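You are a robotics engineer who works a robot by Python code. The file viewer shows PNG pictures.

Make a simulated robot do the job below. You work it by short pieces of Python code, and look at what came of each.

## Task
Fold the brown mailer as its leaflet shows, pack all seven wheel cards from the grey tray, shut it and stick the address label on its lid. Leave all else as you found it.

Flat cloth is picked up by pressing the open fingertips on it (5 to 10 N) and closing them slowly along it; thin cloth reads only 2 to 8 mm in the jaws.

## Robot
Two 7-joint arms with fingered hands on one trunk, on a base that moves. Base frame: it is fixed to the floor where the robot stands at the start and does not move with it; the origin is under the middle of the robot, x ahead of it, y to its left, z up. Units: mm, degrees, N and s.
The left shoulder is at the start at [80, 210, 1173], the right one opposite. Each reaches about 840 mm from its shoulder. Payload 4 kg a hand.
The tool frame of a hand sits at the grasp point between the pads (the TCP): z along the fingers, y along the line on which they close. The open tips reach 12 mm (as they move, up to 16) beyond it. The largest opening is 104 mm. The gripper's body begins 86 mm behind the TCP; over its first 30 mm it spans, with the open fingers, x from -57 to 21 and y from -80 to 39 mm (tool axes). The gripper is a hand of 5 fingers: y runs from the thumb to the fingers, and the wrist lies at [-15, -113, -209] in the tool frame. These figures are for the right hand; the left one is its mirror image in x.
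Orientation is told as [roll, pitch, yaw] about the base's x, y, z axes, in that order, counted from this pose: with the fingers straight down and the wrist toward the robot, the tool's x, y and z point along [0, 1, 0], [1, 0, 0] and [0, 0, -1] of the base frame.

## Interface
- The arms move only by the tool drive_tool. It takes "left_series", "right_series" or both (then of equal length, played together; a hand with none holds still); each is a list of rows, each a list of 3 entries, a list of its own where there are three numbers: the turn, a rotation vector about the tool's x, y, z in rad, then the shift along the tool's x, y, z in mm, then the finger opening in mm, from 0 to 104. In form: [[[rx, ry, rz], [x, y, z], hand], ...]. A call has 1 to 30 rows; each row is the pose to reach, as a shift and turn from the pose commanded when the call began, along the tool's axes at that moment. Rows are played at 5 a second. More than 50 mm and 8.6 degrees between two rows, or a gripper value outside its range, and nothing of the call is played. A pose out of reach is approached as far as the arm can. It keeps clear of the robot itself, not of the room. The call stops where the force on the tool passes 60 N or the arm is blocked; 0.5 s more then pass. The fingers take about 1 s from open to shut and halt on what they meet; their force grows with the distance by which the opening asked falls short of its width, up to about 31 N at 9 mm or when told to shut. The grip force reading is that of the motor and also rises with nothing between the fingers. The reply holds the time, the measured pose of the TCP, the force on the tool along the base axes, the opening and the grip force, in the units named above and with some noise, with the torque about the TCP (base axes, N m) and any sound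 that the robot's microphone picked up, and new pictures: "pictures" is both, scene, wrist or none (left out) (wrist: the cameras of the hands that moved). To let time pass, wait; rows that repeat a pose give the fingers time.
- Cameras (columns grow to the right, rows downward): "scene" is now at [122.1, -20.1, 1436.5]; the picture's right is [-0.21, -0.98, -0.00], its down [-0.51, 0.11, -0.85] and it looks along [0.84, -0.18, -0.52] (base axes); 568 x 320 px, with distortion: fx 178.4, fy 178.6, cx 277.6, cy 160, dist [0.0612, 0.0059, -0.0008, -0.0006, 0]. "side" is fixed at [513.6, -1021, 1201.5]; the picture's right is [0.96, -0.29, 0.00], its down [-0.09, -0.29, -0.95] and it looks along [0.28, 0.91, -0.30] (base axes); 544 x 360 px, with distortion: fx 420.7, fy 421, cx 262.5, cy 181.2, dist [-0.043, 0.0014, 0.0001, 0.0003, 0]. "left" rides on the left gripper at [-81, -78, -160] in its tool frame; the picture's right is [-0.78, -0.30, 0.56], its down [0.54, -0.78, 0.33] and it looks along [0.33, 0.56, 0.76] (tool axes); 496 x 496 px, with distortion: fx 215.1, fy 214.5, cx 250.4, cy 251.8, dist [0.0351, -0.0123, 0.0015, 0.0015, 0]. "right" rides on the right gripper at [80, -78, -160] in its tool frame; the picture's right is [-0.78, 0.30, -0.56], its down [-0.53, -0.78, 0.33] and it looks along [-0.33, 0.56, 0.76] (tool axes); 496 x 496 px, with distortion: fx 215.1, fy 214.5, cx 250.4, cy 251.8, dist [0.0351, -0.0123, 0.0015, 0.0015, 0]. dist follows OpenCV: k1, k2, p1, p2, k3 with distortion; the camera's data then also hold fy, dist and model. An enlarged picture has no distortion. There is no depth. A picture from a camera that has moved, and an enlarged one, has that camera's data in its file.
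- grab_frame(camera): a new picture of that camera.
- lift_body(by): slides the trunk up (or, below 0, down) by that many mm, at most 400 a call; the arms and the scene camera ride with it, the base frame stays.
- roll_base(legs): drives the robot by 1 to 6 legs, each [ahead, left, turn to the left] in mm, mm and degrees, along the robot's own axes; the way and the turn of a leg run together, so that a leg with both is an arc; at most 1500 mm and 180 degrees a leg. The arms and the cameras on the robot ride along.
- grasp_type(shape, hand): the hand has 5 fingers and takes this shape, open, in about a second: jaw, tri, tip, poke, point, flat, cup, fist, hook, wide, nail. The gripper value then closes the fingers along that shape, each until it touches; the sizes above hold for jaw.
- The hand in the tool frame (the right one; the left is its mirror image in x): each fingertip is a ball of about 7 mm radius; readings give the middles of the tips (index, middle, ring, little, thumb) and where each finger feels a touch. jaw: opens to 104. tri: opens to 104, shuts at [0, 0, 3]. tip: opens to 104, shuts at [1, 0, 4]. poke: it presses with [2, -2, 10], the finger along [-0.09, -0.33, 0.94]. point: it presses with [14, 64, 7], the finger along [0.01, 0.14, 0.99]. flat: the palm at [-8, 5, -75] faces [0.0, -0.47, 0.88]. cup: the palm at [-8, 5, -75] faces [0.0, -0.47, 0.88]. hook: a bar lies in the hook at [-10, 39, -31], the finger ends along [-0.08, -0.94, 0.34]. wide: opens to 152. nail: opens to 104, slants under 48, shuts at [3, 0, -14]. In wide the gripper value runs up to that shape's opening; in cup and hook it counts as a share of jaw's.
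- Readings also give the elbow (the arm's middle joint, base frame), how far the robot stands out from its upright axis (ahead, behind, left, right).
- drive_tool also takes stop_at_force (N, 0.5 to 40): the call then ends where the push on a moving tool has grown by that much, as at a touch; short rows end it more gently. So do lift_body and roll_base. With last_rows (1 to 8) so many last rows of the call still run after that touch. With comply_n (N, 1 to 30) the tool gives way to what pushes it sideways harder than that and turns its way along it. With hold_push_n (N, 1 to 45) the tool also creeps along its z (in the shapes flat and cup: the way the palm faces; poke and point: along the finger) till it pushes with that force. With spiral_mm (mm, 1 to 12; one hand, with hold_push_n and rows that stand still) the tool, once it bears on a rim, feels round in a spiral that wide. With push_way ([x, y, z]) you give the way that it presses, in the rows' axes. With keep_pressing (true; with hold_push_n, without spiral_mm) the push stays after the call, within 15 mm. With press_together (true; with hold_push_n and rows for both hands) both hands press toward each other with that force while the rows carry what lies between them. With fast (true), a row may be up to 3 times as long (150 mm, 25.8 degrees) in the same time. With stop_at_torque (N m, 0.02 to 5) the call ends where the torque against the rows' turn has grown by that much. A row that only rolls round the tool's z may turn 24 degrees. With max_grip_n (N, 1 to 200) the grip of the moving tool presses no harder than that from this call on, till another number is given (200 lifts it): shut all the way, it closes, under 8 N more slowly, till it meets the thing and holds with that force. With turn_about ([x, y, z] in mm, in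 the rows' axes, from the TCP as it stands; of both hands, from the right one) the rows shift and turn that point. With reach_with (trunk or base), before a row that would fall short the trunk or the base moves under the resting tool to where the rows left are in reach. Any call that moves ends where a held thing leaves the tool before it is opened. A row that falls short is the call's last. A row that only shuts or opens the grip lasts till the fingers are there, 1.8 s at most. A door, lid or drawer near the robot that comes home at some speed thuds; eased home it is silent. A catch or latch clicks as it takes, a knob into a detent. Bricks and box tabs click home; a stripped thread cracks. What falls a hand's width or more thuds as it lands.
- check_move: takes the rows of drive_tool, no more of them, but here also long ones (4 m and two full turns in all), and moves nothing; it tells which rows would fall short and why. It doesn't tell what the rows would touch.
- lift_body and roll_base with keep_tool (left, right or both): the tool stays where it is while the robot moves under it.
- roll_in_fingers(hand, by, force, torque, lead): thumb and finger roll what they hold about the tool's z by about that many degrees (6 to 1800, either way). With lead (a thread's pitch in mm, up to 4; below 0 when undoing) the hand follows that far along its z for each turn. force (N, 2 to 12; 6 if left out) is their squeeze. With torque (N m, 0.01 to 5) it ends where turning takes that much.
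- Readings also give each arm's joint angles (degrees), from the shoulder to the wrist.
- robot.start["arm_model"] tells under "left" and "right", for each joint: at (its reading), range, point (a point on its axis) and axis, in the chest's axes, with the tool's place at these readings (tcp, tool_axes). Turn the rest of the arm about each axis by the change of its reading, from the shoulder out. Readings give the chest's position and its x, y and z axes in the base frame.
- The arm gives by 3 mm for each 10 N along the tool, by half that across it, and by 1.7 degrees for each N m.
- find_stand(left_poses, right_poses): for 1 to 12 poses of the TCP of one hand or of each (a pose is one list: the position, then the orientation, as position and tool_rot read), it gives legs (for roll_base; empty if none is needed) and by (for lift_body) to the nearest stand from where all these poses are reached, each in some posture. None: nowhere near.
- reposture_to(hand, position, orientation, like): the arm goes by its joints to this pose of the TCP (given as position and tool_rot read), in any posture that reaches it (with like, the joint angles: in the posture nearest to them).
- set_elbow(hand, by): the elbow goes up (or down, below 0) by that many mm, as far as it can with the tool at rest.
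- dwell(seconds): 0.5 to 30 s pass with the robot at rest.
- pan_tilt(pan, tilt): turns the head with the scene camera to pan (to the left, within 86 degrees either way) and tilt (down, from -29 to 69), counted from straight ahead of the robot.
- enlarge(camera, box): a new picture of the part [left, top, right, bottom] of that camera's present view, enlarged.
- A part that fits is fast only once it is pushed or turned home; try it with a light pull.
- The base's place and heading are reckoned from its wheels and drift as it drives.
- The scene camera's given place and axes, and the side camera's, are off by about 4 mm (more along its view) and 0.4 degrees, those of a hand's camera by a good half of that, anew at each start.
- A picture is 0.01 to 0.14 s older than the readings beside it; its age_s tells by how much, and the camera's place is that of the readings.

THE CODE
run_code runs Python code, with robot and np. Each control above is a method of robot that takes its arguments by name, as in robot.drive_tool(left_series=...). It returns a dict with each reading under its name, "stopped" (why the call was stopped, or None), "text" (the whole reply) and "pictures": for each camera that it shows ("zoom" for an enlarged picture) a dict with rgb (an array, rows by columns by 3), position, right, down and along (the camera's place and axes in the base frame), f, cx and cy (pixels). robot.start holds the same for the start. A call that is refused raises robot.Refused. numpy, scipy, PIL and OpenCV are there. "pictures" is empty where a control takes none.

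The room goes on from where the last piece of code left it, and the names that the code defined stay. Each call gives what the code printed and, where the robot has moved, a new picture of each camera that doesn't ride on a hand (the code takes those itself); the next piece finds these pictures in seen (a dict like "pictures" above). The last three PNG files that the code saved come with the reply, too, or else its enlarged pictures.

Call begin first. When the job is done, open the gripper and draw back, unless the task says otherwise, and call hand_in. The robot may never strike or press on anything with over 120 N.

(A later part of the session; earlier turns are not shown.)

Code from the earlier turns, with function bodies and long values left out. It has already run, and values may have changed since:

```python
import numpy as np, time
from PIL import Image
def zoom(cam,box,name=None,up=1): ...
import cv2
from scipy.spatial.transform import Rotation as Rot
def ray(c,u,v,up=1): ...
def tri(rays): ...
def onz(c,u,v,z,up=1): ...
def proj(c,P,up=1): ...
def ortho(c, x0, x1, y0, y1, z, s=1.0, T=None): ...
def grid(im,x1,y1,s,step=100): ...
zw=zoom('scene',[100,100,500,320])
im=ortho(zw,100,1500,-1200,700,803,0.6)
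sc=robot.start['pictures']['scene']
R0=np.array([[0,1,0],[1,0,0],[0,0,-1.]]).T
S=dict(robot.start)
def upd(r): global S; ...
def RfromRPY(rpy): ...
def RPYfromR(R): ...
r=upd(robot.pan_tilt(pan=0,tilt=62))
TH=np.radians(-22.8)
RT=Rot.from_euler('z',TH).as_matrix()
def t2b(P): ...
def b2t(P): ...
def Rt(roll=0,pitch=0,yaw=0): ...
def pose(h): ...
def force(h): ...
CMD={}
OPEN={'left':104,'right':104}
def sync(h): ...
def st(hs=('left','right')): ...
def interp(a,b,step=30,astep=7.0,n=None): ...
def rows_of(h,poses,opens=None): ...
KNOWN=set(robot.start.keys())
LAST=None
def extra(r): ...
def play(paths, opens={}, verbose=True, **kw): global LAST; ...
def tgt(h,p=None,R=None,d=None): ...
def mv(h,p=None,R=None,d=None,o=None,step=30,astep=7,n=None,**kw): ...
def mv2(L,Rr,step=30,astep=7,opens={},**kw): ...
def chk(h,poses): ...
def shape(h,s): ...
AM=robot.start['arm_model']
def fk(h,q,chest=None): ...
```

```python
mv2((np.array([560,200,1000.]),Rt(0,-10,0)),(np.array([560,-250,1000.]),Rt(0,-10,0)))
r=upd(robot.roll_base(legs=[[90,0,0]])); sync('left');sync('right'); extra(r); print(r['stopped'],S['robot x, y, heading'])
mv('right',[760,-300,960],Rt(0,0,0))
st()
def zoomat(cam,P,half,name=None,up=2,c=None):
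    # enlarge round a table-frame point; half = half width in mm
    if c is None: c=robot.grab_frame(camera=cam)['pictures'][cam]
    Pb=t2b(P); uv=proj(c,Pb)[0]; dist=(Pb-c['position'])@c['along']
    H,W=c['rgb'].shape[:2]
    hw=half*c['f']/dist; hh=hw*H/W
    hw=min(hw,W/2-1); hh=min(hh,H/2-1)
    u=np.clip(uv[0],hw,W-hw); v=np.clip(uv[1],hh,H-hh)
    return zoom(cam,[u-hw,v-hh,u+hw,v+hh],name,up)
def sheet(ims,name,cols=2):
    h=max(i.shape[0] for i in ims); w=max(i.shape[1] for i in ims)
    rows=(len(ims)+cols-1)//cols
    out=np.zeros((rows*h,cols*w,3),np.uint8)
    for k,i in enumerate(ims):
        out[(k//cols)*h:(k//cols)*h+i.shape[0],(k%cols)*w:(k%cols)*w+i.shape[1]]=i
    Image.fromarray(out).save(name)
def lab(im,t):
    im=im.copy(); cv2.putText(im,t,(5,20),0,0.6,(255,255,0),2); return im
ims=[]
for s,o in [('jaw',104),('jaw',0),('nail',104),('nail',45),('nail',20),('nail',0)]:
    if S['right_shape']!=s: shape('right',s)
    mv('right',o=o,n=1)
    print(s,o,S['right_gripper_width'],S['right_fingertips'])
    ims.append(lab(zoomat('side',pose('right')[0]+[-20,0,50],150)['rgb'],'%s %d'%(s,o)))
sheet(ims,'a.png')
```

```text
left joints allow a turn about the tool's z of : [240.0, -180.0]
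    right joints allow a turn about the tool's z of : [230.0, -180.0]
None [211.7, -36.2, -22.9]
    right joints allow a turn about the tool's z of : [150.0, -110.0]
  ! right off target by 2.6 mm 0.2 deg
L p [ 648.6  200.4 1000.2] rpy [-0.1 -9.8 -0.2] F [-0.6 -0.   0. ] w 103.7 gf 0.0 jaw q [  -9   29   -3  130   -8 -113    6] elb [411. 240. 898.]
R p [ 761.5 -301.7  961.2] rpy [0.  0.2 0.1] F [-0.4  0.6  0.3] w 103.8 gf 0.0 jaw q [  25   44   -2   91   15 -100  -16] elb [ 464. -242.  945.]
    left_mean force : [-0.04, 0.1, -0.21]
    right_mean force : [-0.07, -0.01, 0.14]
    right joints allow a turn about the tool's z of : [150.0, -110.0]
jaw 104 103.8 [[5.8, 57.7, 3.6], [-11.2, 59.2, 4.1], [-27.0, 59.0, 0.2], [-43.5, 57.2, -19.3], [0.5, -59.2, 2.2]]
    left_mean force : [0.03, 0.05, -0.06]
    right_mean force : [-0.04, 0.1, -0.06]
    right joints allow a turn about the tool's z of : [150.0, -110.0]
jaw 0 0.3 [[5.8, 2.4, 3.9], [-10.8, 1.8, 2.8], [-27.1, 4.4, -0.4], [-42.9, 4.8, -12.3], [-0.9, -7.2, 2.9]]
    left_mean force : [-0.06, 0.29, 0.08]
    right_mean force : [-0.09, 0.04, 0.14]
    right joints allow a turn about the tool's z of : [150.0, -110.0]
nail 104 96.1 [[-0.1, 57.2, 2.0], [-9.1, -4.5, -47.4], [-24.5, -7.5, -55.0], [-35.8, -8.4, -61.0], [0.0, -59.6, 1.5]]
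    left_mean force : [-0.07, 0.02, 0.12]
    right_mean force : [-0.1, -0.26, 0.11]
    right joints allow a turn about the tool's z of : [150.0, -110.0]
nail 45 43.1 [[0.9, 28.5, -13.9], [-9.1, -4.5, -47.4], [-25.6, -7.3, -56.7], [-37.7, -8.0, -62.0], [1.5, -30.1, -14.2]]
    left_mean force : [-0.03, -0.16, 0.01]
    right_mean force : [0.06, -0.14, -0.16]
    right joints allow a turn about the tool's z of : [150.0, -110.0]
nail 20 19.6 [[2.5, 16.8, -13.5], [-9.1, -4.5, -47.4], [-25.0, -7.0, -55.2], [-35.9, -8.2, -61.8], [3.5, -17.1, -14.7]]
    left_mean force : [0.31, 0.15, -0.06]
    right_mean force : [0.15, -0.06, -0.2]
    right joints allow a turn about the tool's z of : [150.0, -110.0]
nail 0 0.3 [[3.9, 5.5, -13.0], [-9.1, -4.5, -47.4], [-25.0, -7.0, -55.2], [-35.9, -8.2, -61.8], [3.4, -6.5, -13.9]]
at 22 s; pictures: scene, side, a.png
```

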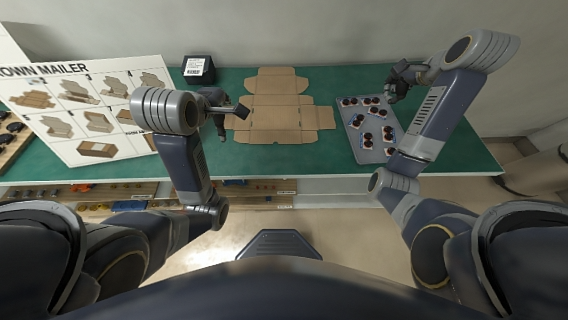

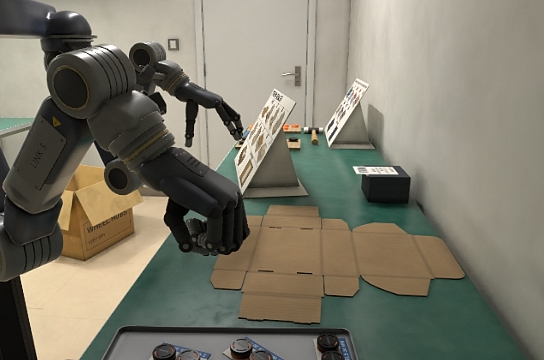

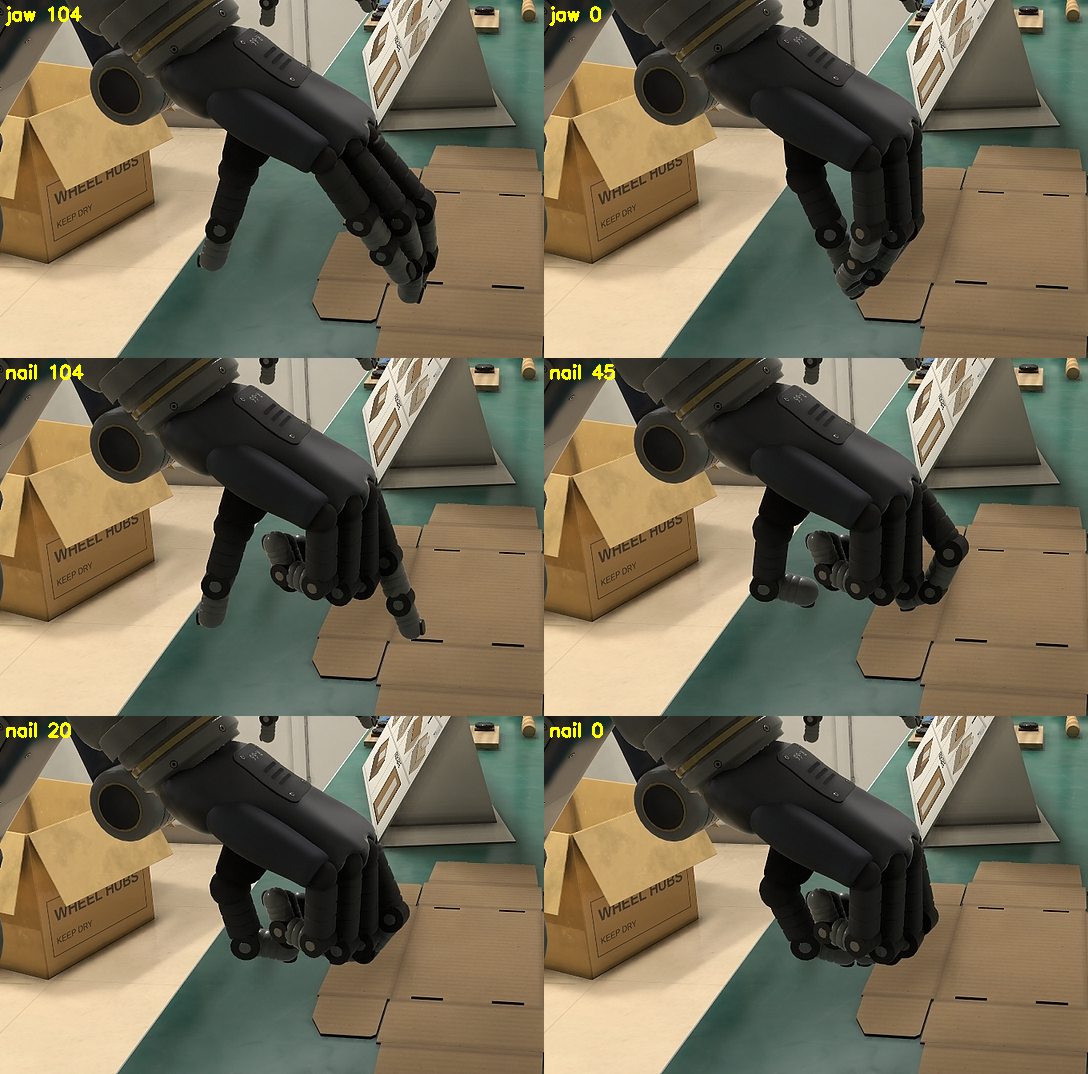

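```python
KNOWN|={'left_mean force ','right_mean force ','left_mean force','right_mean force'}
def extra(r):
    for k,v in r.items():
        if k not in KNOWN and k not in ('pictures',) and 'joints allow' not in k and 'mean force' not in k: print('   ',k,':',v)
shape('right','jaw')
mv('right',[790,-330,1120],Rt(0,-40,0))
st(['right'])
ims=[];ims2=[]
for s,o in [('jaw',104),('jaw',50),('jaw',0),('tip',104),('tip',30),('tip',0),('poke',104),('point',104),('flat',104),('hook',104),('hook',50),('wide',152)]:
    if S['right_shape']!=s: shape('right',s)
    mv('right',o=o,n=1)
    print(s,o,S['right_gripper_width'],S['right_fingertips'])
    ims.append(lab(zoomat('side',pose('right')[0]+[-35,0,35],150)['rgb'],'%s %d'%(s,o)))
    ims2.append(lab(robot.grab_frame(camera='right')['pictures']['right']['rgb'][100:400,100:400],'%s %d'%(s,o)))
sheet(ims[:6],'a.png');sheet(ims[6:],'b.png');sheet(ims2,'c.png',4)
```

```text
! right off target by 2.5 mm 0.4 deg
R p [ 789.6 -327.6 1120.8] rpy [ -0.3 -39.8  -0. ] F [1.  0.2 0.3] w 94.3 gf 0.1 jaw q [ 27  44   8 105  31 -79 -21] elb [ 465. -245.  945.]
jaw 104 94.3 [[6.0, 58.3, 3.0], [-11.2, 59.5, 3.0], [-27.1, 59.1, 1.1], [-42.9, 56.7, -18.6], [1.0, -59.9, 0.8]]
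jaw 50 49.1 [[6.0, 31.6, 3.5], [-10.8, 31.3, 4.4], [-26.9, 32.8, 0.7], [-42.2, 34.9, -12.1], [-0.2, -32.2, 3.0]]
jaw 0 0.0 [[7.1, 4.2, 4.1], [-11.2, 2.8, 2.9], [-26.9, 3.9, 1.2], [-42.0, 6.2, -12.2], [-1.3, -1.0, 1.9]]
tip 104 94.6 [[1.5, 52.9, 3.7], [-8.4, -4.9, -47.2], [-25.2, -6.7, -55.3], [-35.5, -8.3, -60.7], [0.4, -59.4, 0.7]]
tip 30 29.0 [[0.1, 20.9, 3.5], [-8.7, -3.9, -47.4], [-25.2, -6.7, -55.3], [-36.0, -8.3, -62.5], [-0.1, -22.1, 3.1]]
tip 0 0.0 [[4.2, 1.3, 3.1], [-9.3, -4.0, -50.3], [-24.7, -6.9, -58.5], [-36.3, -7.9, -63.6], [-2.5, -4.0, 2.1]]
poke 104 0.0 [[2.1, -0.8, 1.9], [-9.8, -3.0, -47.2], [-25.1, -7.1, -55.5], [-37.5, -7.7, -61.4], [6.1, -2.6, -40.9]]
point 104 0.0 [[14.7, 62.2, -0.3], [-10.7, -6.1, -57.3], [-24.8, -10.5, -62.0], [-36.9, -9.9, -67.1], [18.1, 31.7, -26.1]]
flat 104 96.3 [[12.4, 96.6, -23.5], [-10.3, 105.6, -18.8], [-32.8, 97.2, -22.1], [-55.2, 76.2, -36.1], [41.5, 55.6, -47.9]]
hook 104 39.7 [[8.1, 33.5, -17.4], [-11.4, 37.1, -10.1], [-28.2, 30.9, -14.4], [-45.6, 22.3, -29.9], [49.1, 48.0, -42.3]]
hook 50 19.7 [[7.7, 11.7, -33.8], [-11.1, 11.5, -28.4], [-27.1, 8.3, -33.3], [-43.4, 4.0, -45.4], [46.9, 51.2, -41.7]]
wide 152 151.7 [[5.7, 82.8, -13.7], [-11.2, 83.0, -13.6], [-27.9, 83.1, -17.2], [-44.5, 75.4, -35.1], [0.1, -84.3, -15.6]]
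at 48 s; pictures: scene, side, a.png, b.png, c.png
```

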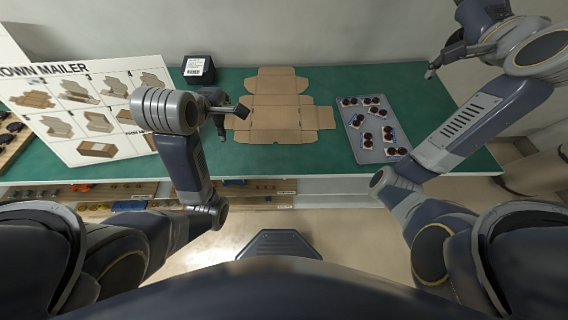

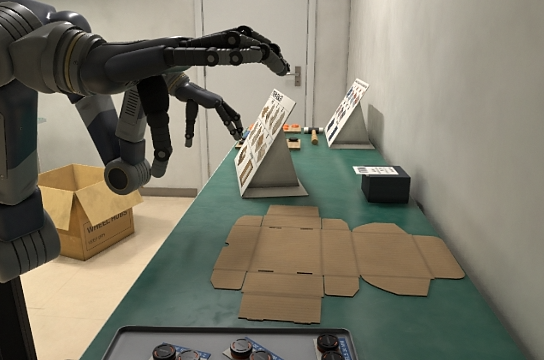

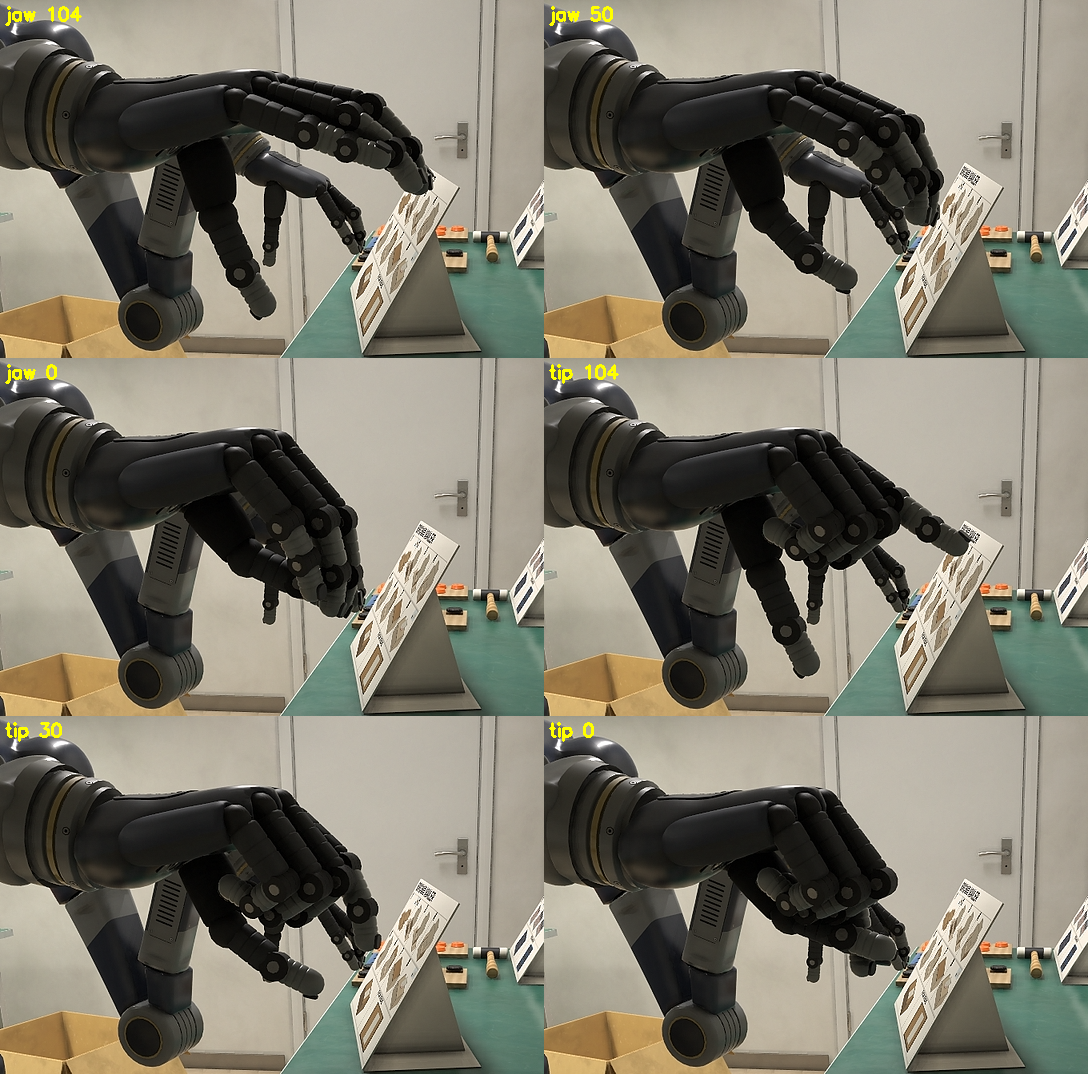

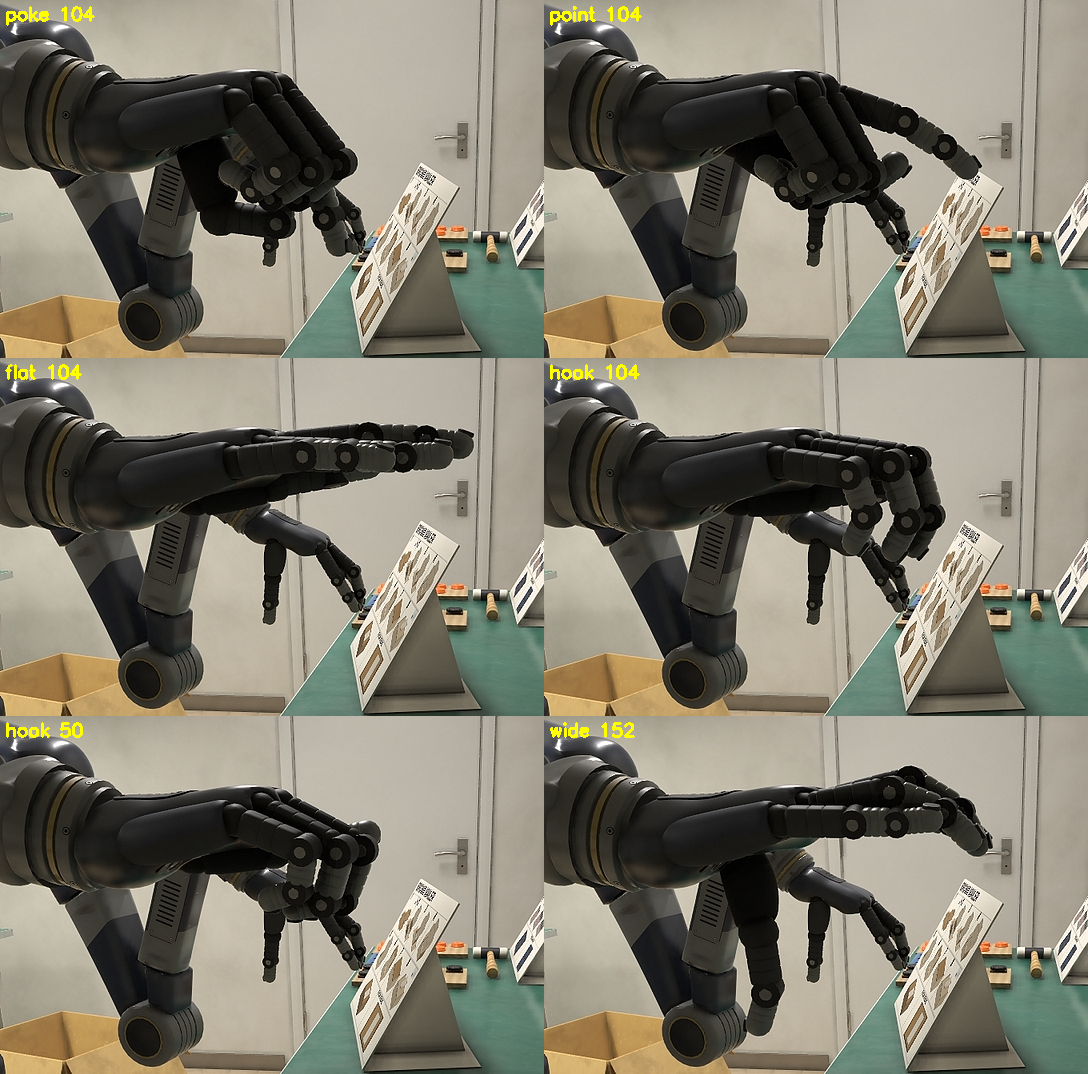

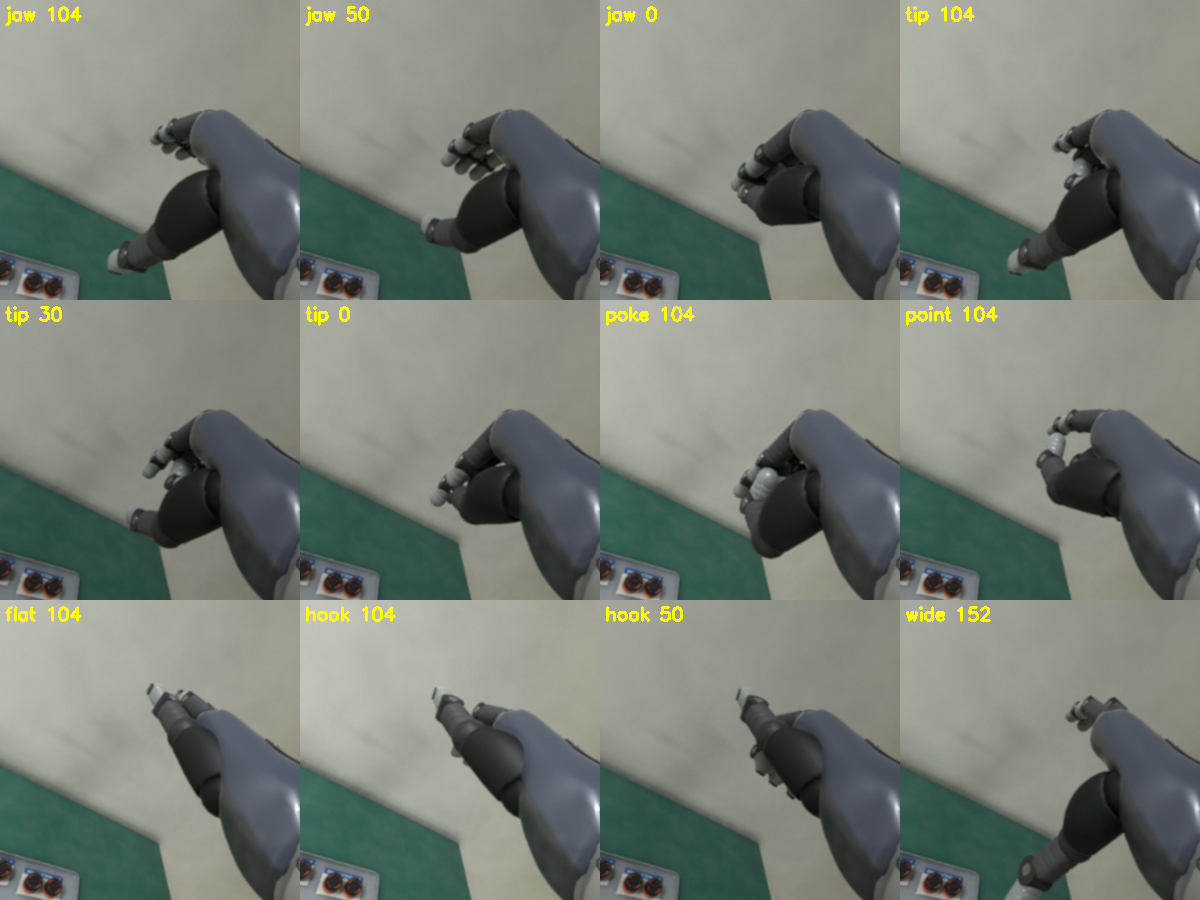

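```python
shape('right','jaw')
mv('left',[560,330,1080],Rt(0,-30,0))
def stitch(cam,u0,u1,v0,v1,z,s=1.5,tile=(95,53),c=None):
    if c is None: c=robot.grab_frame(camera=cam)['pictures'][cam]
    cs=np.array([[u,v,z] for u in np.linspace(u0,u1,5) for v in np.linspace(v0,v1,5)])
    uv=proj(c,t2b(cs)); H,W=c['rgb'].shape[:2]
    lo=np.maximum(uv.min(0)-3,0); hi=np.minimum(uv.max(0)+3,[W,H])
    tw,th=tile
    nx=int(np.ceil((hi[0]-lo[0])/(tw*0.85))); ny=int(np.ceil((hi[1]-lo[1])/(th*0.85)))
    acc=None
    xs=np.arange(u1,u0,-1/s); ys=np.arange(v1,v0,-1/s)
    X,Y=np.meshgrid(xs,ys,indexing='ij')
    P=t2b(np.stack([X.ravel(),Y.ravel(),np.full(X.size,z,float)],1))
    out=np.zeros(X.shape+(3,),np.uint8); best=np.zeros(X.shape)
    for i in range(nx):
        for j in range(ny):
            cx=lo[0]+(i+0.5)*(hi[0]-lo[0])/nx; cy=lo[1]+(j+0.5)*(hi[1]-lo[1])/ny
            cx=np.clip(cx,tw/2,W-tw/2); cy=np.clip(cy,th/2,H-th/2)
            zz=zoom(cam,[cx-tw/2,cy-th/2,cx+tw/2,cy+th/2])
            q=proj(zz,P).reshape(X.shape+(2,)).astype(np.float32)
            h,w=zz['rgb'].shape[:2]
            m=np.minimum(np.minimum(q[...,0],w-1-q[...,0]),np.minimum(q[...,1],h-1-q[...,1]))
            im=cv2.remap(zz['rgb'],q[...,0],q[...,1],cv2.INTER_CUBIC)
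            k=m>best; out[k]=im[k]; best[k]=m[k]
    return out
def ticks(im,x1,y1,s,step=50):
    im=im.copy(); H,W=im.shape[:2]
    xs=np.arange(np.floor(x1/step)*step,x1-H/s,-step); ys=np.arange(np.floor(y1/step)*step,y1-W/s,-step)
    for x in xs:
        v=int(round((x1-x)*s)); cv2.putText(im,'%d'%x,(2,v+4),0,0.4,(255,255,255),1)
        for y in ys:
            u=int(round((y1-y)*s)); cv2.line(im,(u-3,v),(u+3,v),(255,255,0),1); cv2.line(im,(u,v-3),(u,v+3),(255,255,0),1)
    for y in ys:
        u=int(round((y1-y)*s)); cv2.putText(im,'%d'%y,(u-12,12),0,0.4,(255,255,255),1)
    return im
r=upd(robot.pan_tilt(pan=0,tilt=48))
im=stitch('scene',640,1180,-230,330,805,2)
Image.fromarray(ticks(im,1180,330,2)).save('a.png')
im=stitch('scene',520,1000,-560,-160,805,2)
Image.fromarray(ticks(im,1000,-160,2)).save('b.png')
st()
```

```text
left hand out of reach, approached as far as the arm can : row 3 (row 3: the arm would meet the robot's body; short by 8.0 mm and 1.0 degrees)
  ! left off target by 94.4 mm 10.7 deg
L p [ 607.9  261.2 1036.5] rpy [  0.2 -19.2  -0.1] F [ 0.6 -0.2  1.1] w 103.7 gf 0.1 jaw q [  18   28  -11  144   10 -115    4] elb [406. 299. 899.]
R p [ 789.7 -327.5 1120.8] rpy [ -0.3 -39.7   0.1] F [-0.4  0.5  0.5] w 98.8 gf 0.1 jaw q [ 27  44   8 105  31 -79 -21] elb [ 464. -246.  943.]
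at 51 s; pictures: scene, side, a.png, b.png
```

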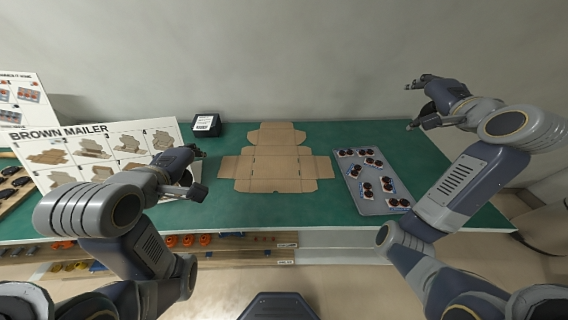

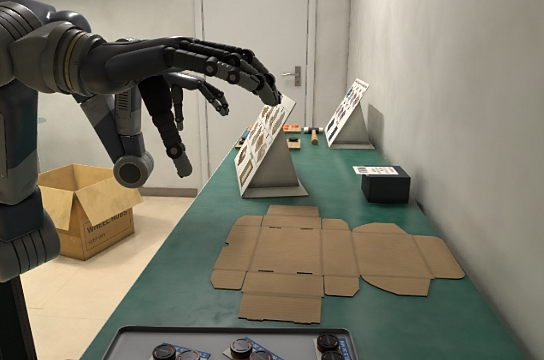

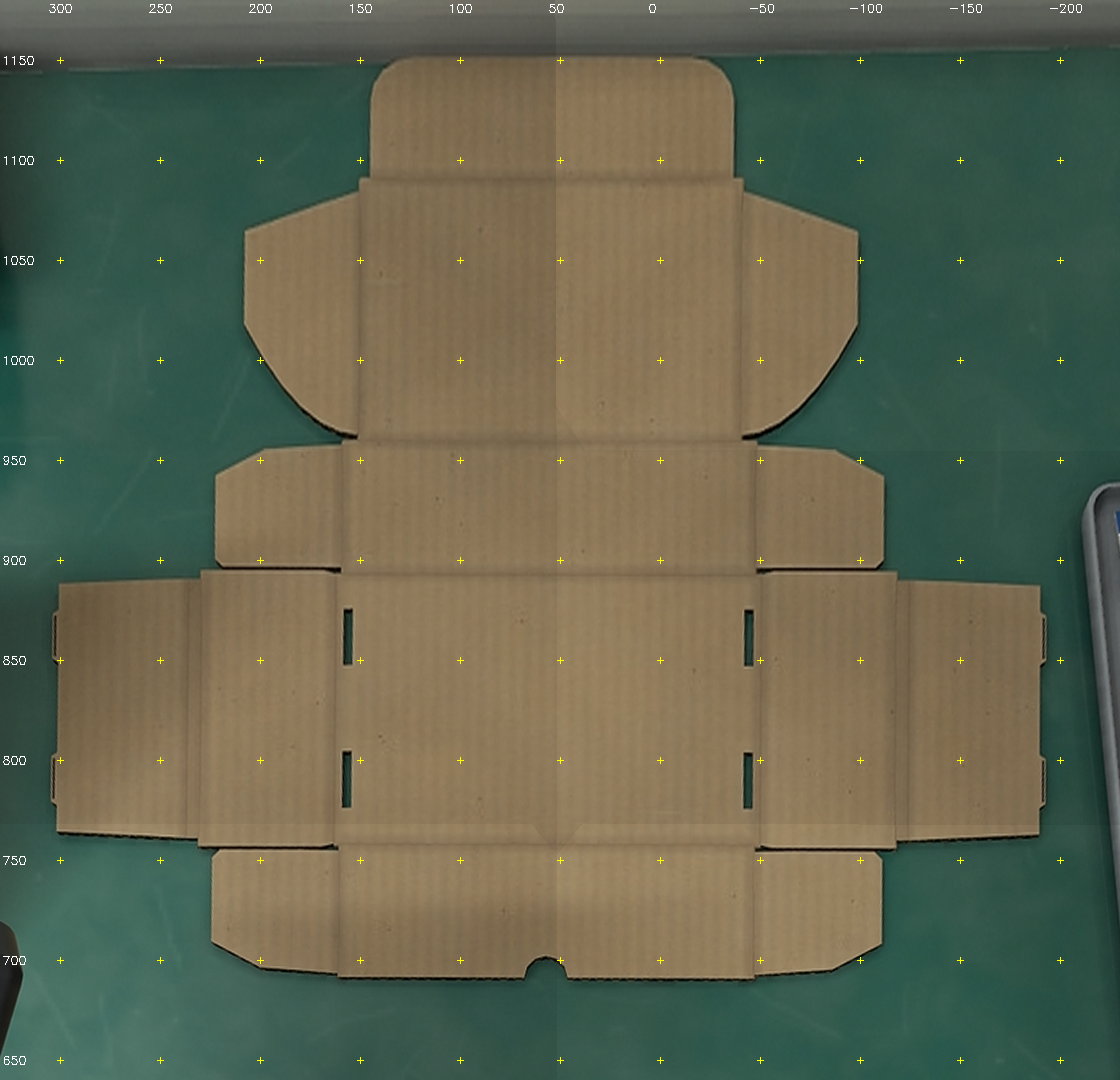

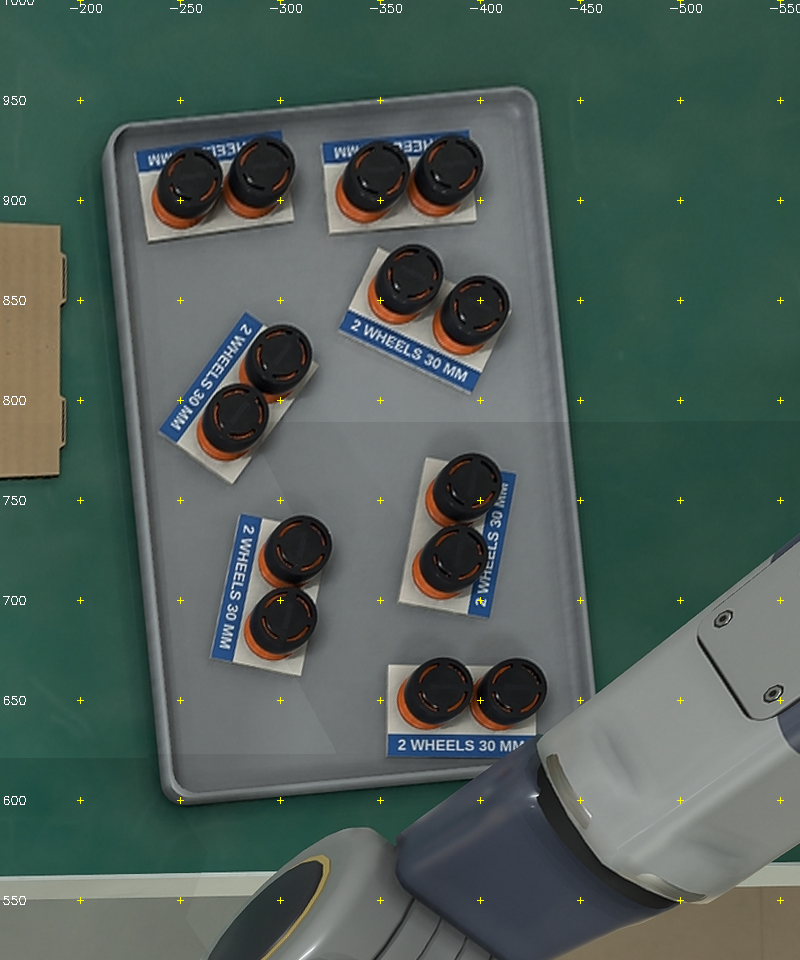

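```python
def check(paths,opens={}):
    n=max(len(v) for v in paths.values())
    idx=np.unique(np.linspace(0,n-1,min(n,30)).round().astype(int))
    a={}
    for h,v in paths.items():
        v=list(v)+[v[-1]]*(n-len(v))
        a[h+'_series']=rows_of(h,[v[i] for i in idx])
    t=robot.check_move(**a)['text']
    return t
def ok(paths):
    t=check(paths)
    good=('short' not in t) and ('every row is in reach' in t)
    if not good: print('CHECK:',t)
    return good
class Bad(Exception): pass
def go(h,p=None,R=None,d=None,o=None,step=30,astep=7,n=None,**kw):
    path=interp(CMD[h],tgt(h,p,R,d),step,astep,n)
    if not ok({h:path}): raise Bad('unreachable')
    r=play({h:path},{} if o is None else {h:o},**kw)
    if r['stopped'] and 'stop_at_force' not in kw: raise Bad(r['stopped'])
    return r
def tips(h):
    p,R=pose(h); return np.array(S[h+'_fingertips'])@R.T+p
def dw(t=0.5):
    r=upd(robot.dwell(seconds=t)); return r
go('left',[660,200,1000],Rt(0,-15,0))
shape('right','poke')
go('right',[700,-150,950],Rt(0,-20,0))
go('right',[650,-100,850],Rt(0,-20,0))
r=go('right',[650,-100,795],step=3,stop_at_force=2)
print(r['text']); print(tips('right'))
r=dw(); print(r['text'][-600:]);print(tips('right')); st(['right'])
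```

```text
! left off target by 2.0 mm 0.4 deg
  ! right off target by 4.8 mm 0.4 deg
  ! right off target by 2.8 mm 0.4 deg
    right_touch : [[3.8, 1.6, 10.2], None, None, None, None]
    stopped in row 16 (right hand) : the force on the tool changed by as much as was asked; the commanded pose now lies on the row's line, as far along as the tool got
  STOP: stopped in row 16 (right hand): the force on the tool changed by as much as was asked; the commanded pose now lies on the row's line, as far along as the tool got
time: 62.0
left_position: [687.9, -71.2, 1001.0]
left_tool_rot: [-0.2, -14.6, -22.8]
left_contact_force: [0.1, -0.3, -0.5]
left_wrist_torque: [-0.02, -0.01, -0.02]
left_gripper_width: 103.7
left_finger_force: 0.1
left_shape: jaw
left_fingertips: [[-5.3, 57.8, 2.0], [11.3, 58.5, 4.1], [27.7, 60.2, 0.4], [42.7, 57.2, -18.9], [-0.3, -58.9, 2.2]]
left_joint angles: [6.9, 26.4, -20.6, 131.0, -3.6, -105.4, 13.5]
left_elbow: [480.2, 103.3, 895.9]
right_position: [561.5, -344.7, 809.0]
right_tool_rot: [0.4, -19.9, -22.8]
right_contact_force: [0.5, -0.5, 2.0]
right_wrist_torque: [-0.01, -0.03, 0.0]
right_gripper_width: 0.0
right_finger_force: 0.0
right_shape: poke
right_fingertips: [[2.5, 0.3, 3.0], [-9.4, -4.4, -45.8], [-25.5, -6.9, -55.5], [-36.8, -8.1, -62.3], [5.9, -2.9, -41.2]]
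right_touch: [[3.8, 1.6, 10.2], -, -, -, -]
right_joint angles: [0.9, -16.3, -11.3, 117.0, -13.8, -44.8, 13.0]
right_elbow: [103.7, -219.7, 891.8]
right joints allow a turn about the tool's z of: [90.0, -120.0]
trunk travel left (down, up): [-548.0, 292.0]
robot x, y, heading: [211.6, -36.2, -22.9]
stands out: [523.0, 270.0, 288.0, 276.0]
chest position: [212.2, -33.9, 1172.6]
chest axes: [[0.9212, -0.3891, -0.0014], [0.3891, 0.9212, 0.0], [0.0013, -0.0005, 1.0]]
head pan, tilt: [0.1, 48.1]
stopped in row 16 (right hand): the force on the tool changed by as much as was asked; the commanded pose now lies on the row's line, as far along as the tool got
[[ 652.5  -97.7  806.3]
 [ 631.5 -109.9  850.5]
 [ 625.9 -126.1  858.7]
 [ 622.5 -137.4  864.6]
 [ 634.4  -94.6  846.8]]
.0
right_finger_force: 0.1
right_shape: poke
right_fingertips: [[2.5, 0.3, 3.0], [-9.4, -4.4, -45.8], [-25.5, -6.9, -55.5], [-36.8, -8.1, -62.3], [5.9, -2.9, -41.2]]
right_touch: [[3.5, 1.9, 9.9], -, -, -, -]
right_joint angles: [0.9, -16.3, -11.3, 117.0, -13.8, -44.8, 13.0]
right_elbow: [103.7, -219.7, 891.8]
trunk travel left (down, up): [-548.0, 292.0]
robot x, y, heading: [211.6, -36.2, -22.9]
stands out: [523.0, 270.0, 288.0, 276.0]
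chest position: [212.2, -33.9, 1172.6]
chest axes: [[0.9212, -0.3891, -0.0014], [0.3891, 0.9212, -0.0001], [0.0013, -0.0005, 1.0]]
head pan, tilt: [0.1, 48.1]
[[ 652.5  -97.7  806.3]
 [ 631.6 -109.9  850.5]
 [ 626.  -126.1  858.7]
 [ 622.6 -137.4  864.6]
 [ 634.5  -94.6  846.8]]
R p [ 651.2 -100.2  809. ] rpy [  0.4 -19.8  -0. ] F [ 0.3 -0.7  2. ] w 0.0 gf 0.1 poke q [  1 -16 -11 117 -14 -45  13] elb [ 181. -162.  892.]
at 63 s; pictures: scene, side
```

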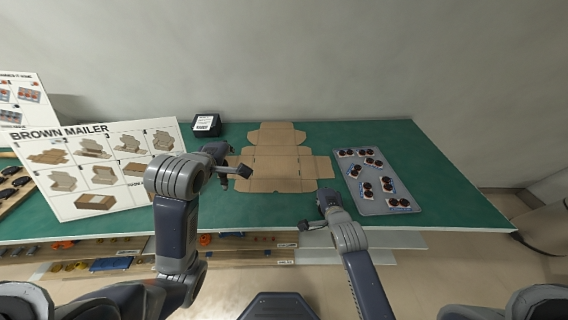

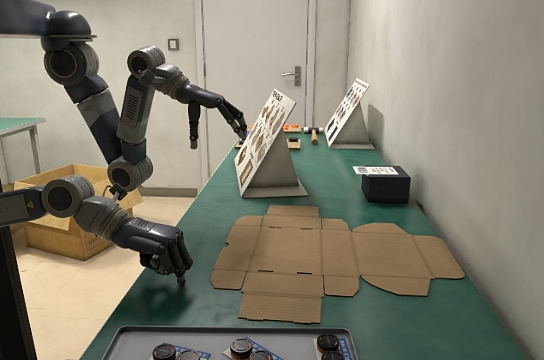

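```python
go('right',[650,-100,850])
print(pose('right')[0]); dw(); print(pose('right')[0]); dw(); print(pose('right')[0]); sync('right')
go('right',[800,0,850])
print(pose('right')[0]); dw(); print(pose('right')[0]); dw(); print(pose('right')[0]); sync('right')
go('right',[800,0,825])
r=go('right',[800,0,800],step=2,stop_at_force=2)
r=dw(); print(tips('right')[0],S['right_touch']); st(['right'])
zoomat('side',pose('right')[0],80,'a.png')
z=zoomat('scene',pose('right')[0],80,'b.png')
print(proj(z,t2b(tips('right')[0]),2))
```

```text
[648.4 -99.5 849.9]
[649.6 -98.7 850.7]
[649.6 -98.8 850.6]
  ! right off target by 2.8 mm 0.2 deg
[800.5  -2.5 851.2]
[800.2  -3.  851.2]
[800.8  -4.1 850.4]
  ! right off target by 4.0 mm 0.1 deg
    stopped in row 9 (right hand) : the force on the tool changed by as much as was asked; the commanded pose now lies on the row's line, as far along as the tool got
  STOP: stopped in row 9 (right hand): the force on the tool changed by as much as was asked; the commanded pose now lies on the row's line, as far along as the tool got
[801.5   2.3 810.3] [[3.6, 0.3, 9.3], None, None, None, None]
R p [799.5  -0.1 813.1] rpy [  0.4 -19.8  -0. ] F [ 0.  -0.1  0.9] w 0.0 gf 0.1 poke q [ -9  19 -19  85 -23 -53  35] elb [ 367. -153.  885.]
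[[570.8 330.5]]
at 70 s; pictures: scene, side, a.png, b.png
```

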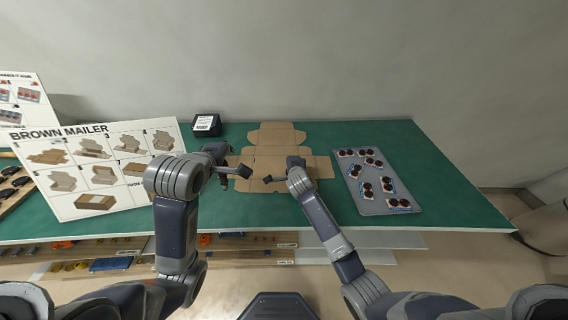

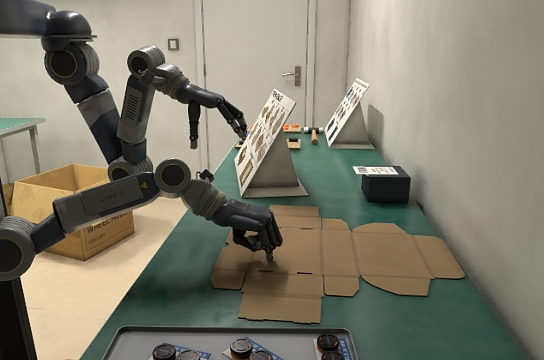

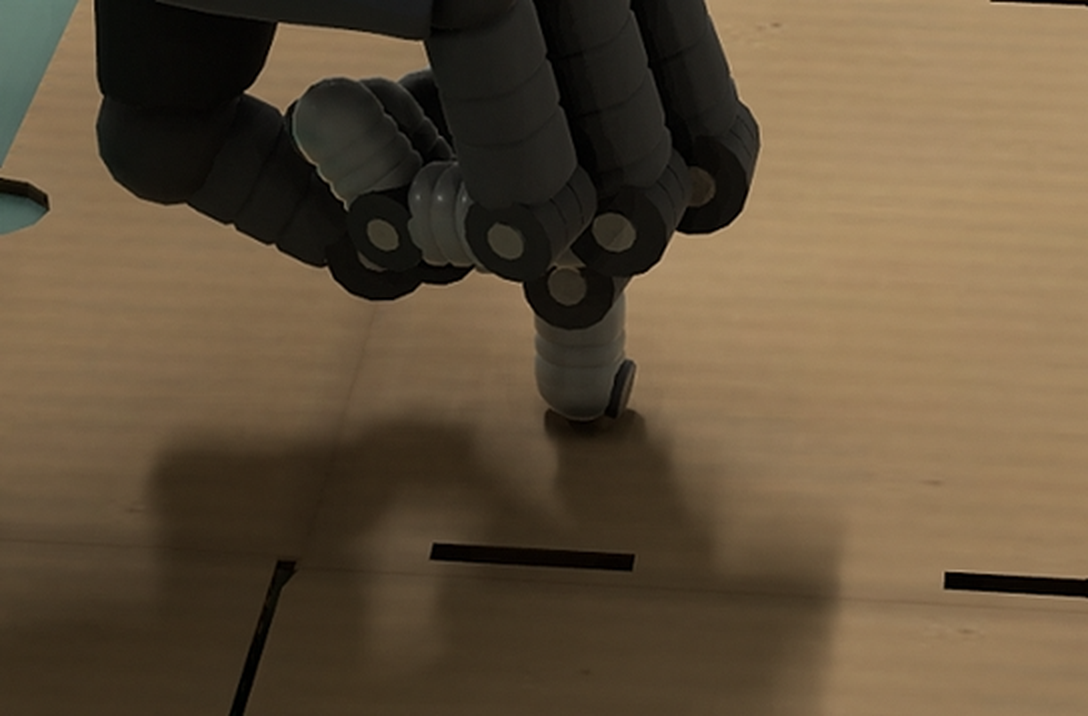

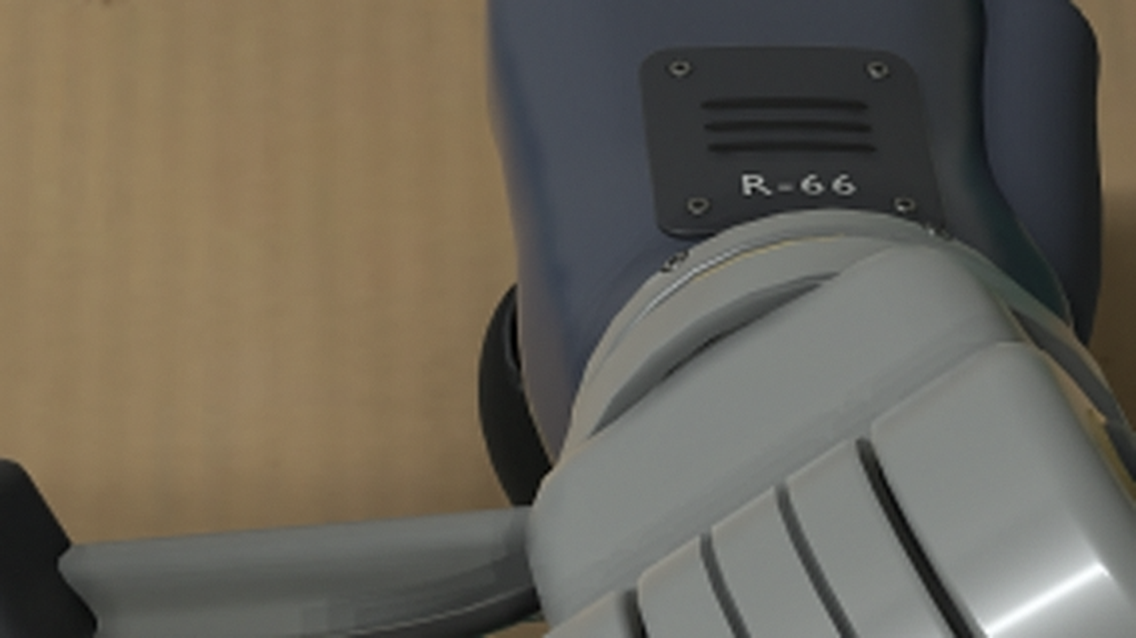

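```python
import re
def play(paths,opens={},verbose=True,**kw):
    global LAST
    n=max(len(v) for v in paths.values())
    paths={h:list(v)+[v[-1]]*(n-len(v)) for h,v in paths.items()}
    ops={}
    for h in paths:
        o=opens.get(h,OPEN[h])
        o=list(o) if hasattr(o,'__len__') else [o]*n
        ops[h]=o+[o[-1]]*(n-len(o))
    for i in range(0,n,30):
        a={h+'_series':rows_of(h,paths[h][i:i+30],ops[h][i:i+30]) for h in paths}
        for h in ('left','right'): S.pop(h+'_touch',None)
        r=upd(robot.drive_tool(**a,**kw)); LAST=r
        if verbose: extra(r)
        odd=[k for k in r if 'out of reach' in k or 'short' in k]
        for h in paths:
            seg=[CMD[h]]+paths[h][i:i+30]
            OPEN[h]=ops[h][i:i+30][-1]
            old=CMD[h]
            sync(h); est=CMD[h]
            if r['stopped'] is None and not odd and not any(k in kw for k in('hold_push_n','comply_n')):
                t=seg[-1]; e=est[0]-t[0]
                CMD[h]=(np.array(t[0],float),t[1])
                if np.linalg.norm(force(h))<1.5:
                    CMD[h]=(t[0]+0.25*e, t[1]@Rot.from_rotvec(0.25*Rot.from_matrix(t[1].T@est[1]).as_rotvec()).as_matrix())
                if np.linalg.norm(e)>4.5 and verbose: print('  !',h,'off target by',e)
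            elif r['stopped'] and "on the row's line" in r['stopped']:
                m=re.search(r'row (\d+)',r['stopped']); k=int(m.group(1))
                OPEN[h]=ops[h][i:i+30][k-1]
                pm=pose(h)[0]; best=None
                for j in range(max(1,k-4),k+1):
                    a0,a1=seg[j-1],seg[j]; d=a1[0]-a0[0]
                    s=np.clip((pm-a0[0])@d/max(d@d,1e-9),0,1); q=a0[0]+s*d; e=np.linalg.norm(q-pm)
                    if best is None or e<=best[0]: best=(e,q,a0[1]@Rot.from_rotvec(s*Rot.from_matrix(a0[1].T@a1[1]).as_rotvec()).as_matrix())
                if best[0]<4 and 'last_rows' not in kw: CMD[h]=(best[1],best[2])
        if r['stopped'] or odd:
            if verbose and odd: print('  ODD')
            break
    return r
def extra(r):
    for k,v in r.items():
        if k not in KNOWN and k not in ('pictures',) and 'joints allow' not in k and 'mean force' not in k:
            if k.startswith('stopped in'): print('    ',k,':',str(v)[:70])
            elif k.endswith('_touch'): print('    ',k,[n for n,t in zip(['idx','mid','ring','lit','thumb'],v) if t is not None])
            else: print('    ',k,':',v)
def shape(h,s):
    r=upd(robot.grasp_type(shape=s,hand=h)); OPEN[h]=104 if s!='wide' else 152; extra(r); return r
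def toolortho(h,c,x,s=2.2,ylim=(-110,125),zlim=(-170,30)):
    p,R=pose(h)
    ys=np.arange(ylim[0],ylim[1],1/s); zs_=np.arange(zlim[0],zlim[1],1/s)
    Z,Y=np.meshgrid(zs_,ys,indexing='ij')
    P=np.stack([np.full(Y.size,x),Y.ravel(),Z.ravel()],1)@R.T+p
    q=proj(c,t2b(P)).reshape(Y.shape+(2,)).astype(np.float32)
    im=cv2.remap(c['rgb'],q[...,0],q[...,1],cv2.INTER_CUBIC)
    im=(255*(im/255.)**0.6).astype(np.uint8)
    for y in range(-100,121,20):
        for z in range(-160,21,20):
            u=int((y-ylim[0])*s);v=int((z-zlim[0])*s); cv2.circle(im,(u,v),1 if (y or z) else 3,(255,255,0),-1)
        cv2.putText(im,str(y),(u-10,10),0,0.35,(255,0,0),1)
    for z in range(-160,21,20): cv2.putText(im,str(z),(0,int((z-zlim[0])*s)+4),0,0.35,(255,0,0),1)
    for t in S[h+'_fingertips']: cv2.circle(im,(int((t[1]-ylim[0])*s),int((t[2]-zlim[0])*s)),2,(255,0,0),-1)
    return im
go('right',[780,-50,900])
go('right',[600,-250,900],Rt(0,-20,0))
go('left',[800,50,1130],Rt(0,-35,0))
st()
ims=[]
for s,o in [('jaw',104),('jaw',60),('jaw',20),('tip',104),('tip',50),('nail',45),('poke',104),('point',104),('flat',104),('hook',104),('wide',152),('cup',104)]:
    if S['left_shape']!=s: shape('left',s)
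    mv('left',o=o,n=2)
    c=zoomat('side',pose('left')[0]+[-45,0,45],200)
    ims.append(lab(toolortho('left',c,-5),'%s %d'%(s,o)))
sheet(ims[:4],'a.png');sheet(ims[4:8],'b.png');sheet(ims[8:],'c.png')
```

```text
L p [ 802.3   47.  1130.1] rpy [  0.1 -34.8   0.1] F [ 1.1 -0.5 -0.1] w 103.7 gf 0.0 jaw q [-13  55 -27  98 -19 -89  32] elb [520. 213. 988.]
R p [ 600.5 -251.2  898.5] rpy [ -0.  -20.1  -0.3] F [ 0.  -0.6 -0.4] w 0.0 gf 0.0 poke q [ 25 -11  11 133  33 -72 -31] elb [ 220. -122.  883.]
at 97 s; pictures: scene, side, a.png, b.png, c.png
```

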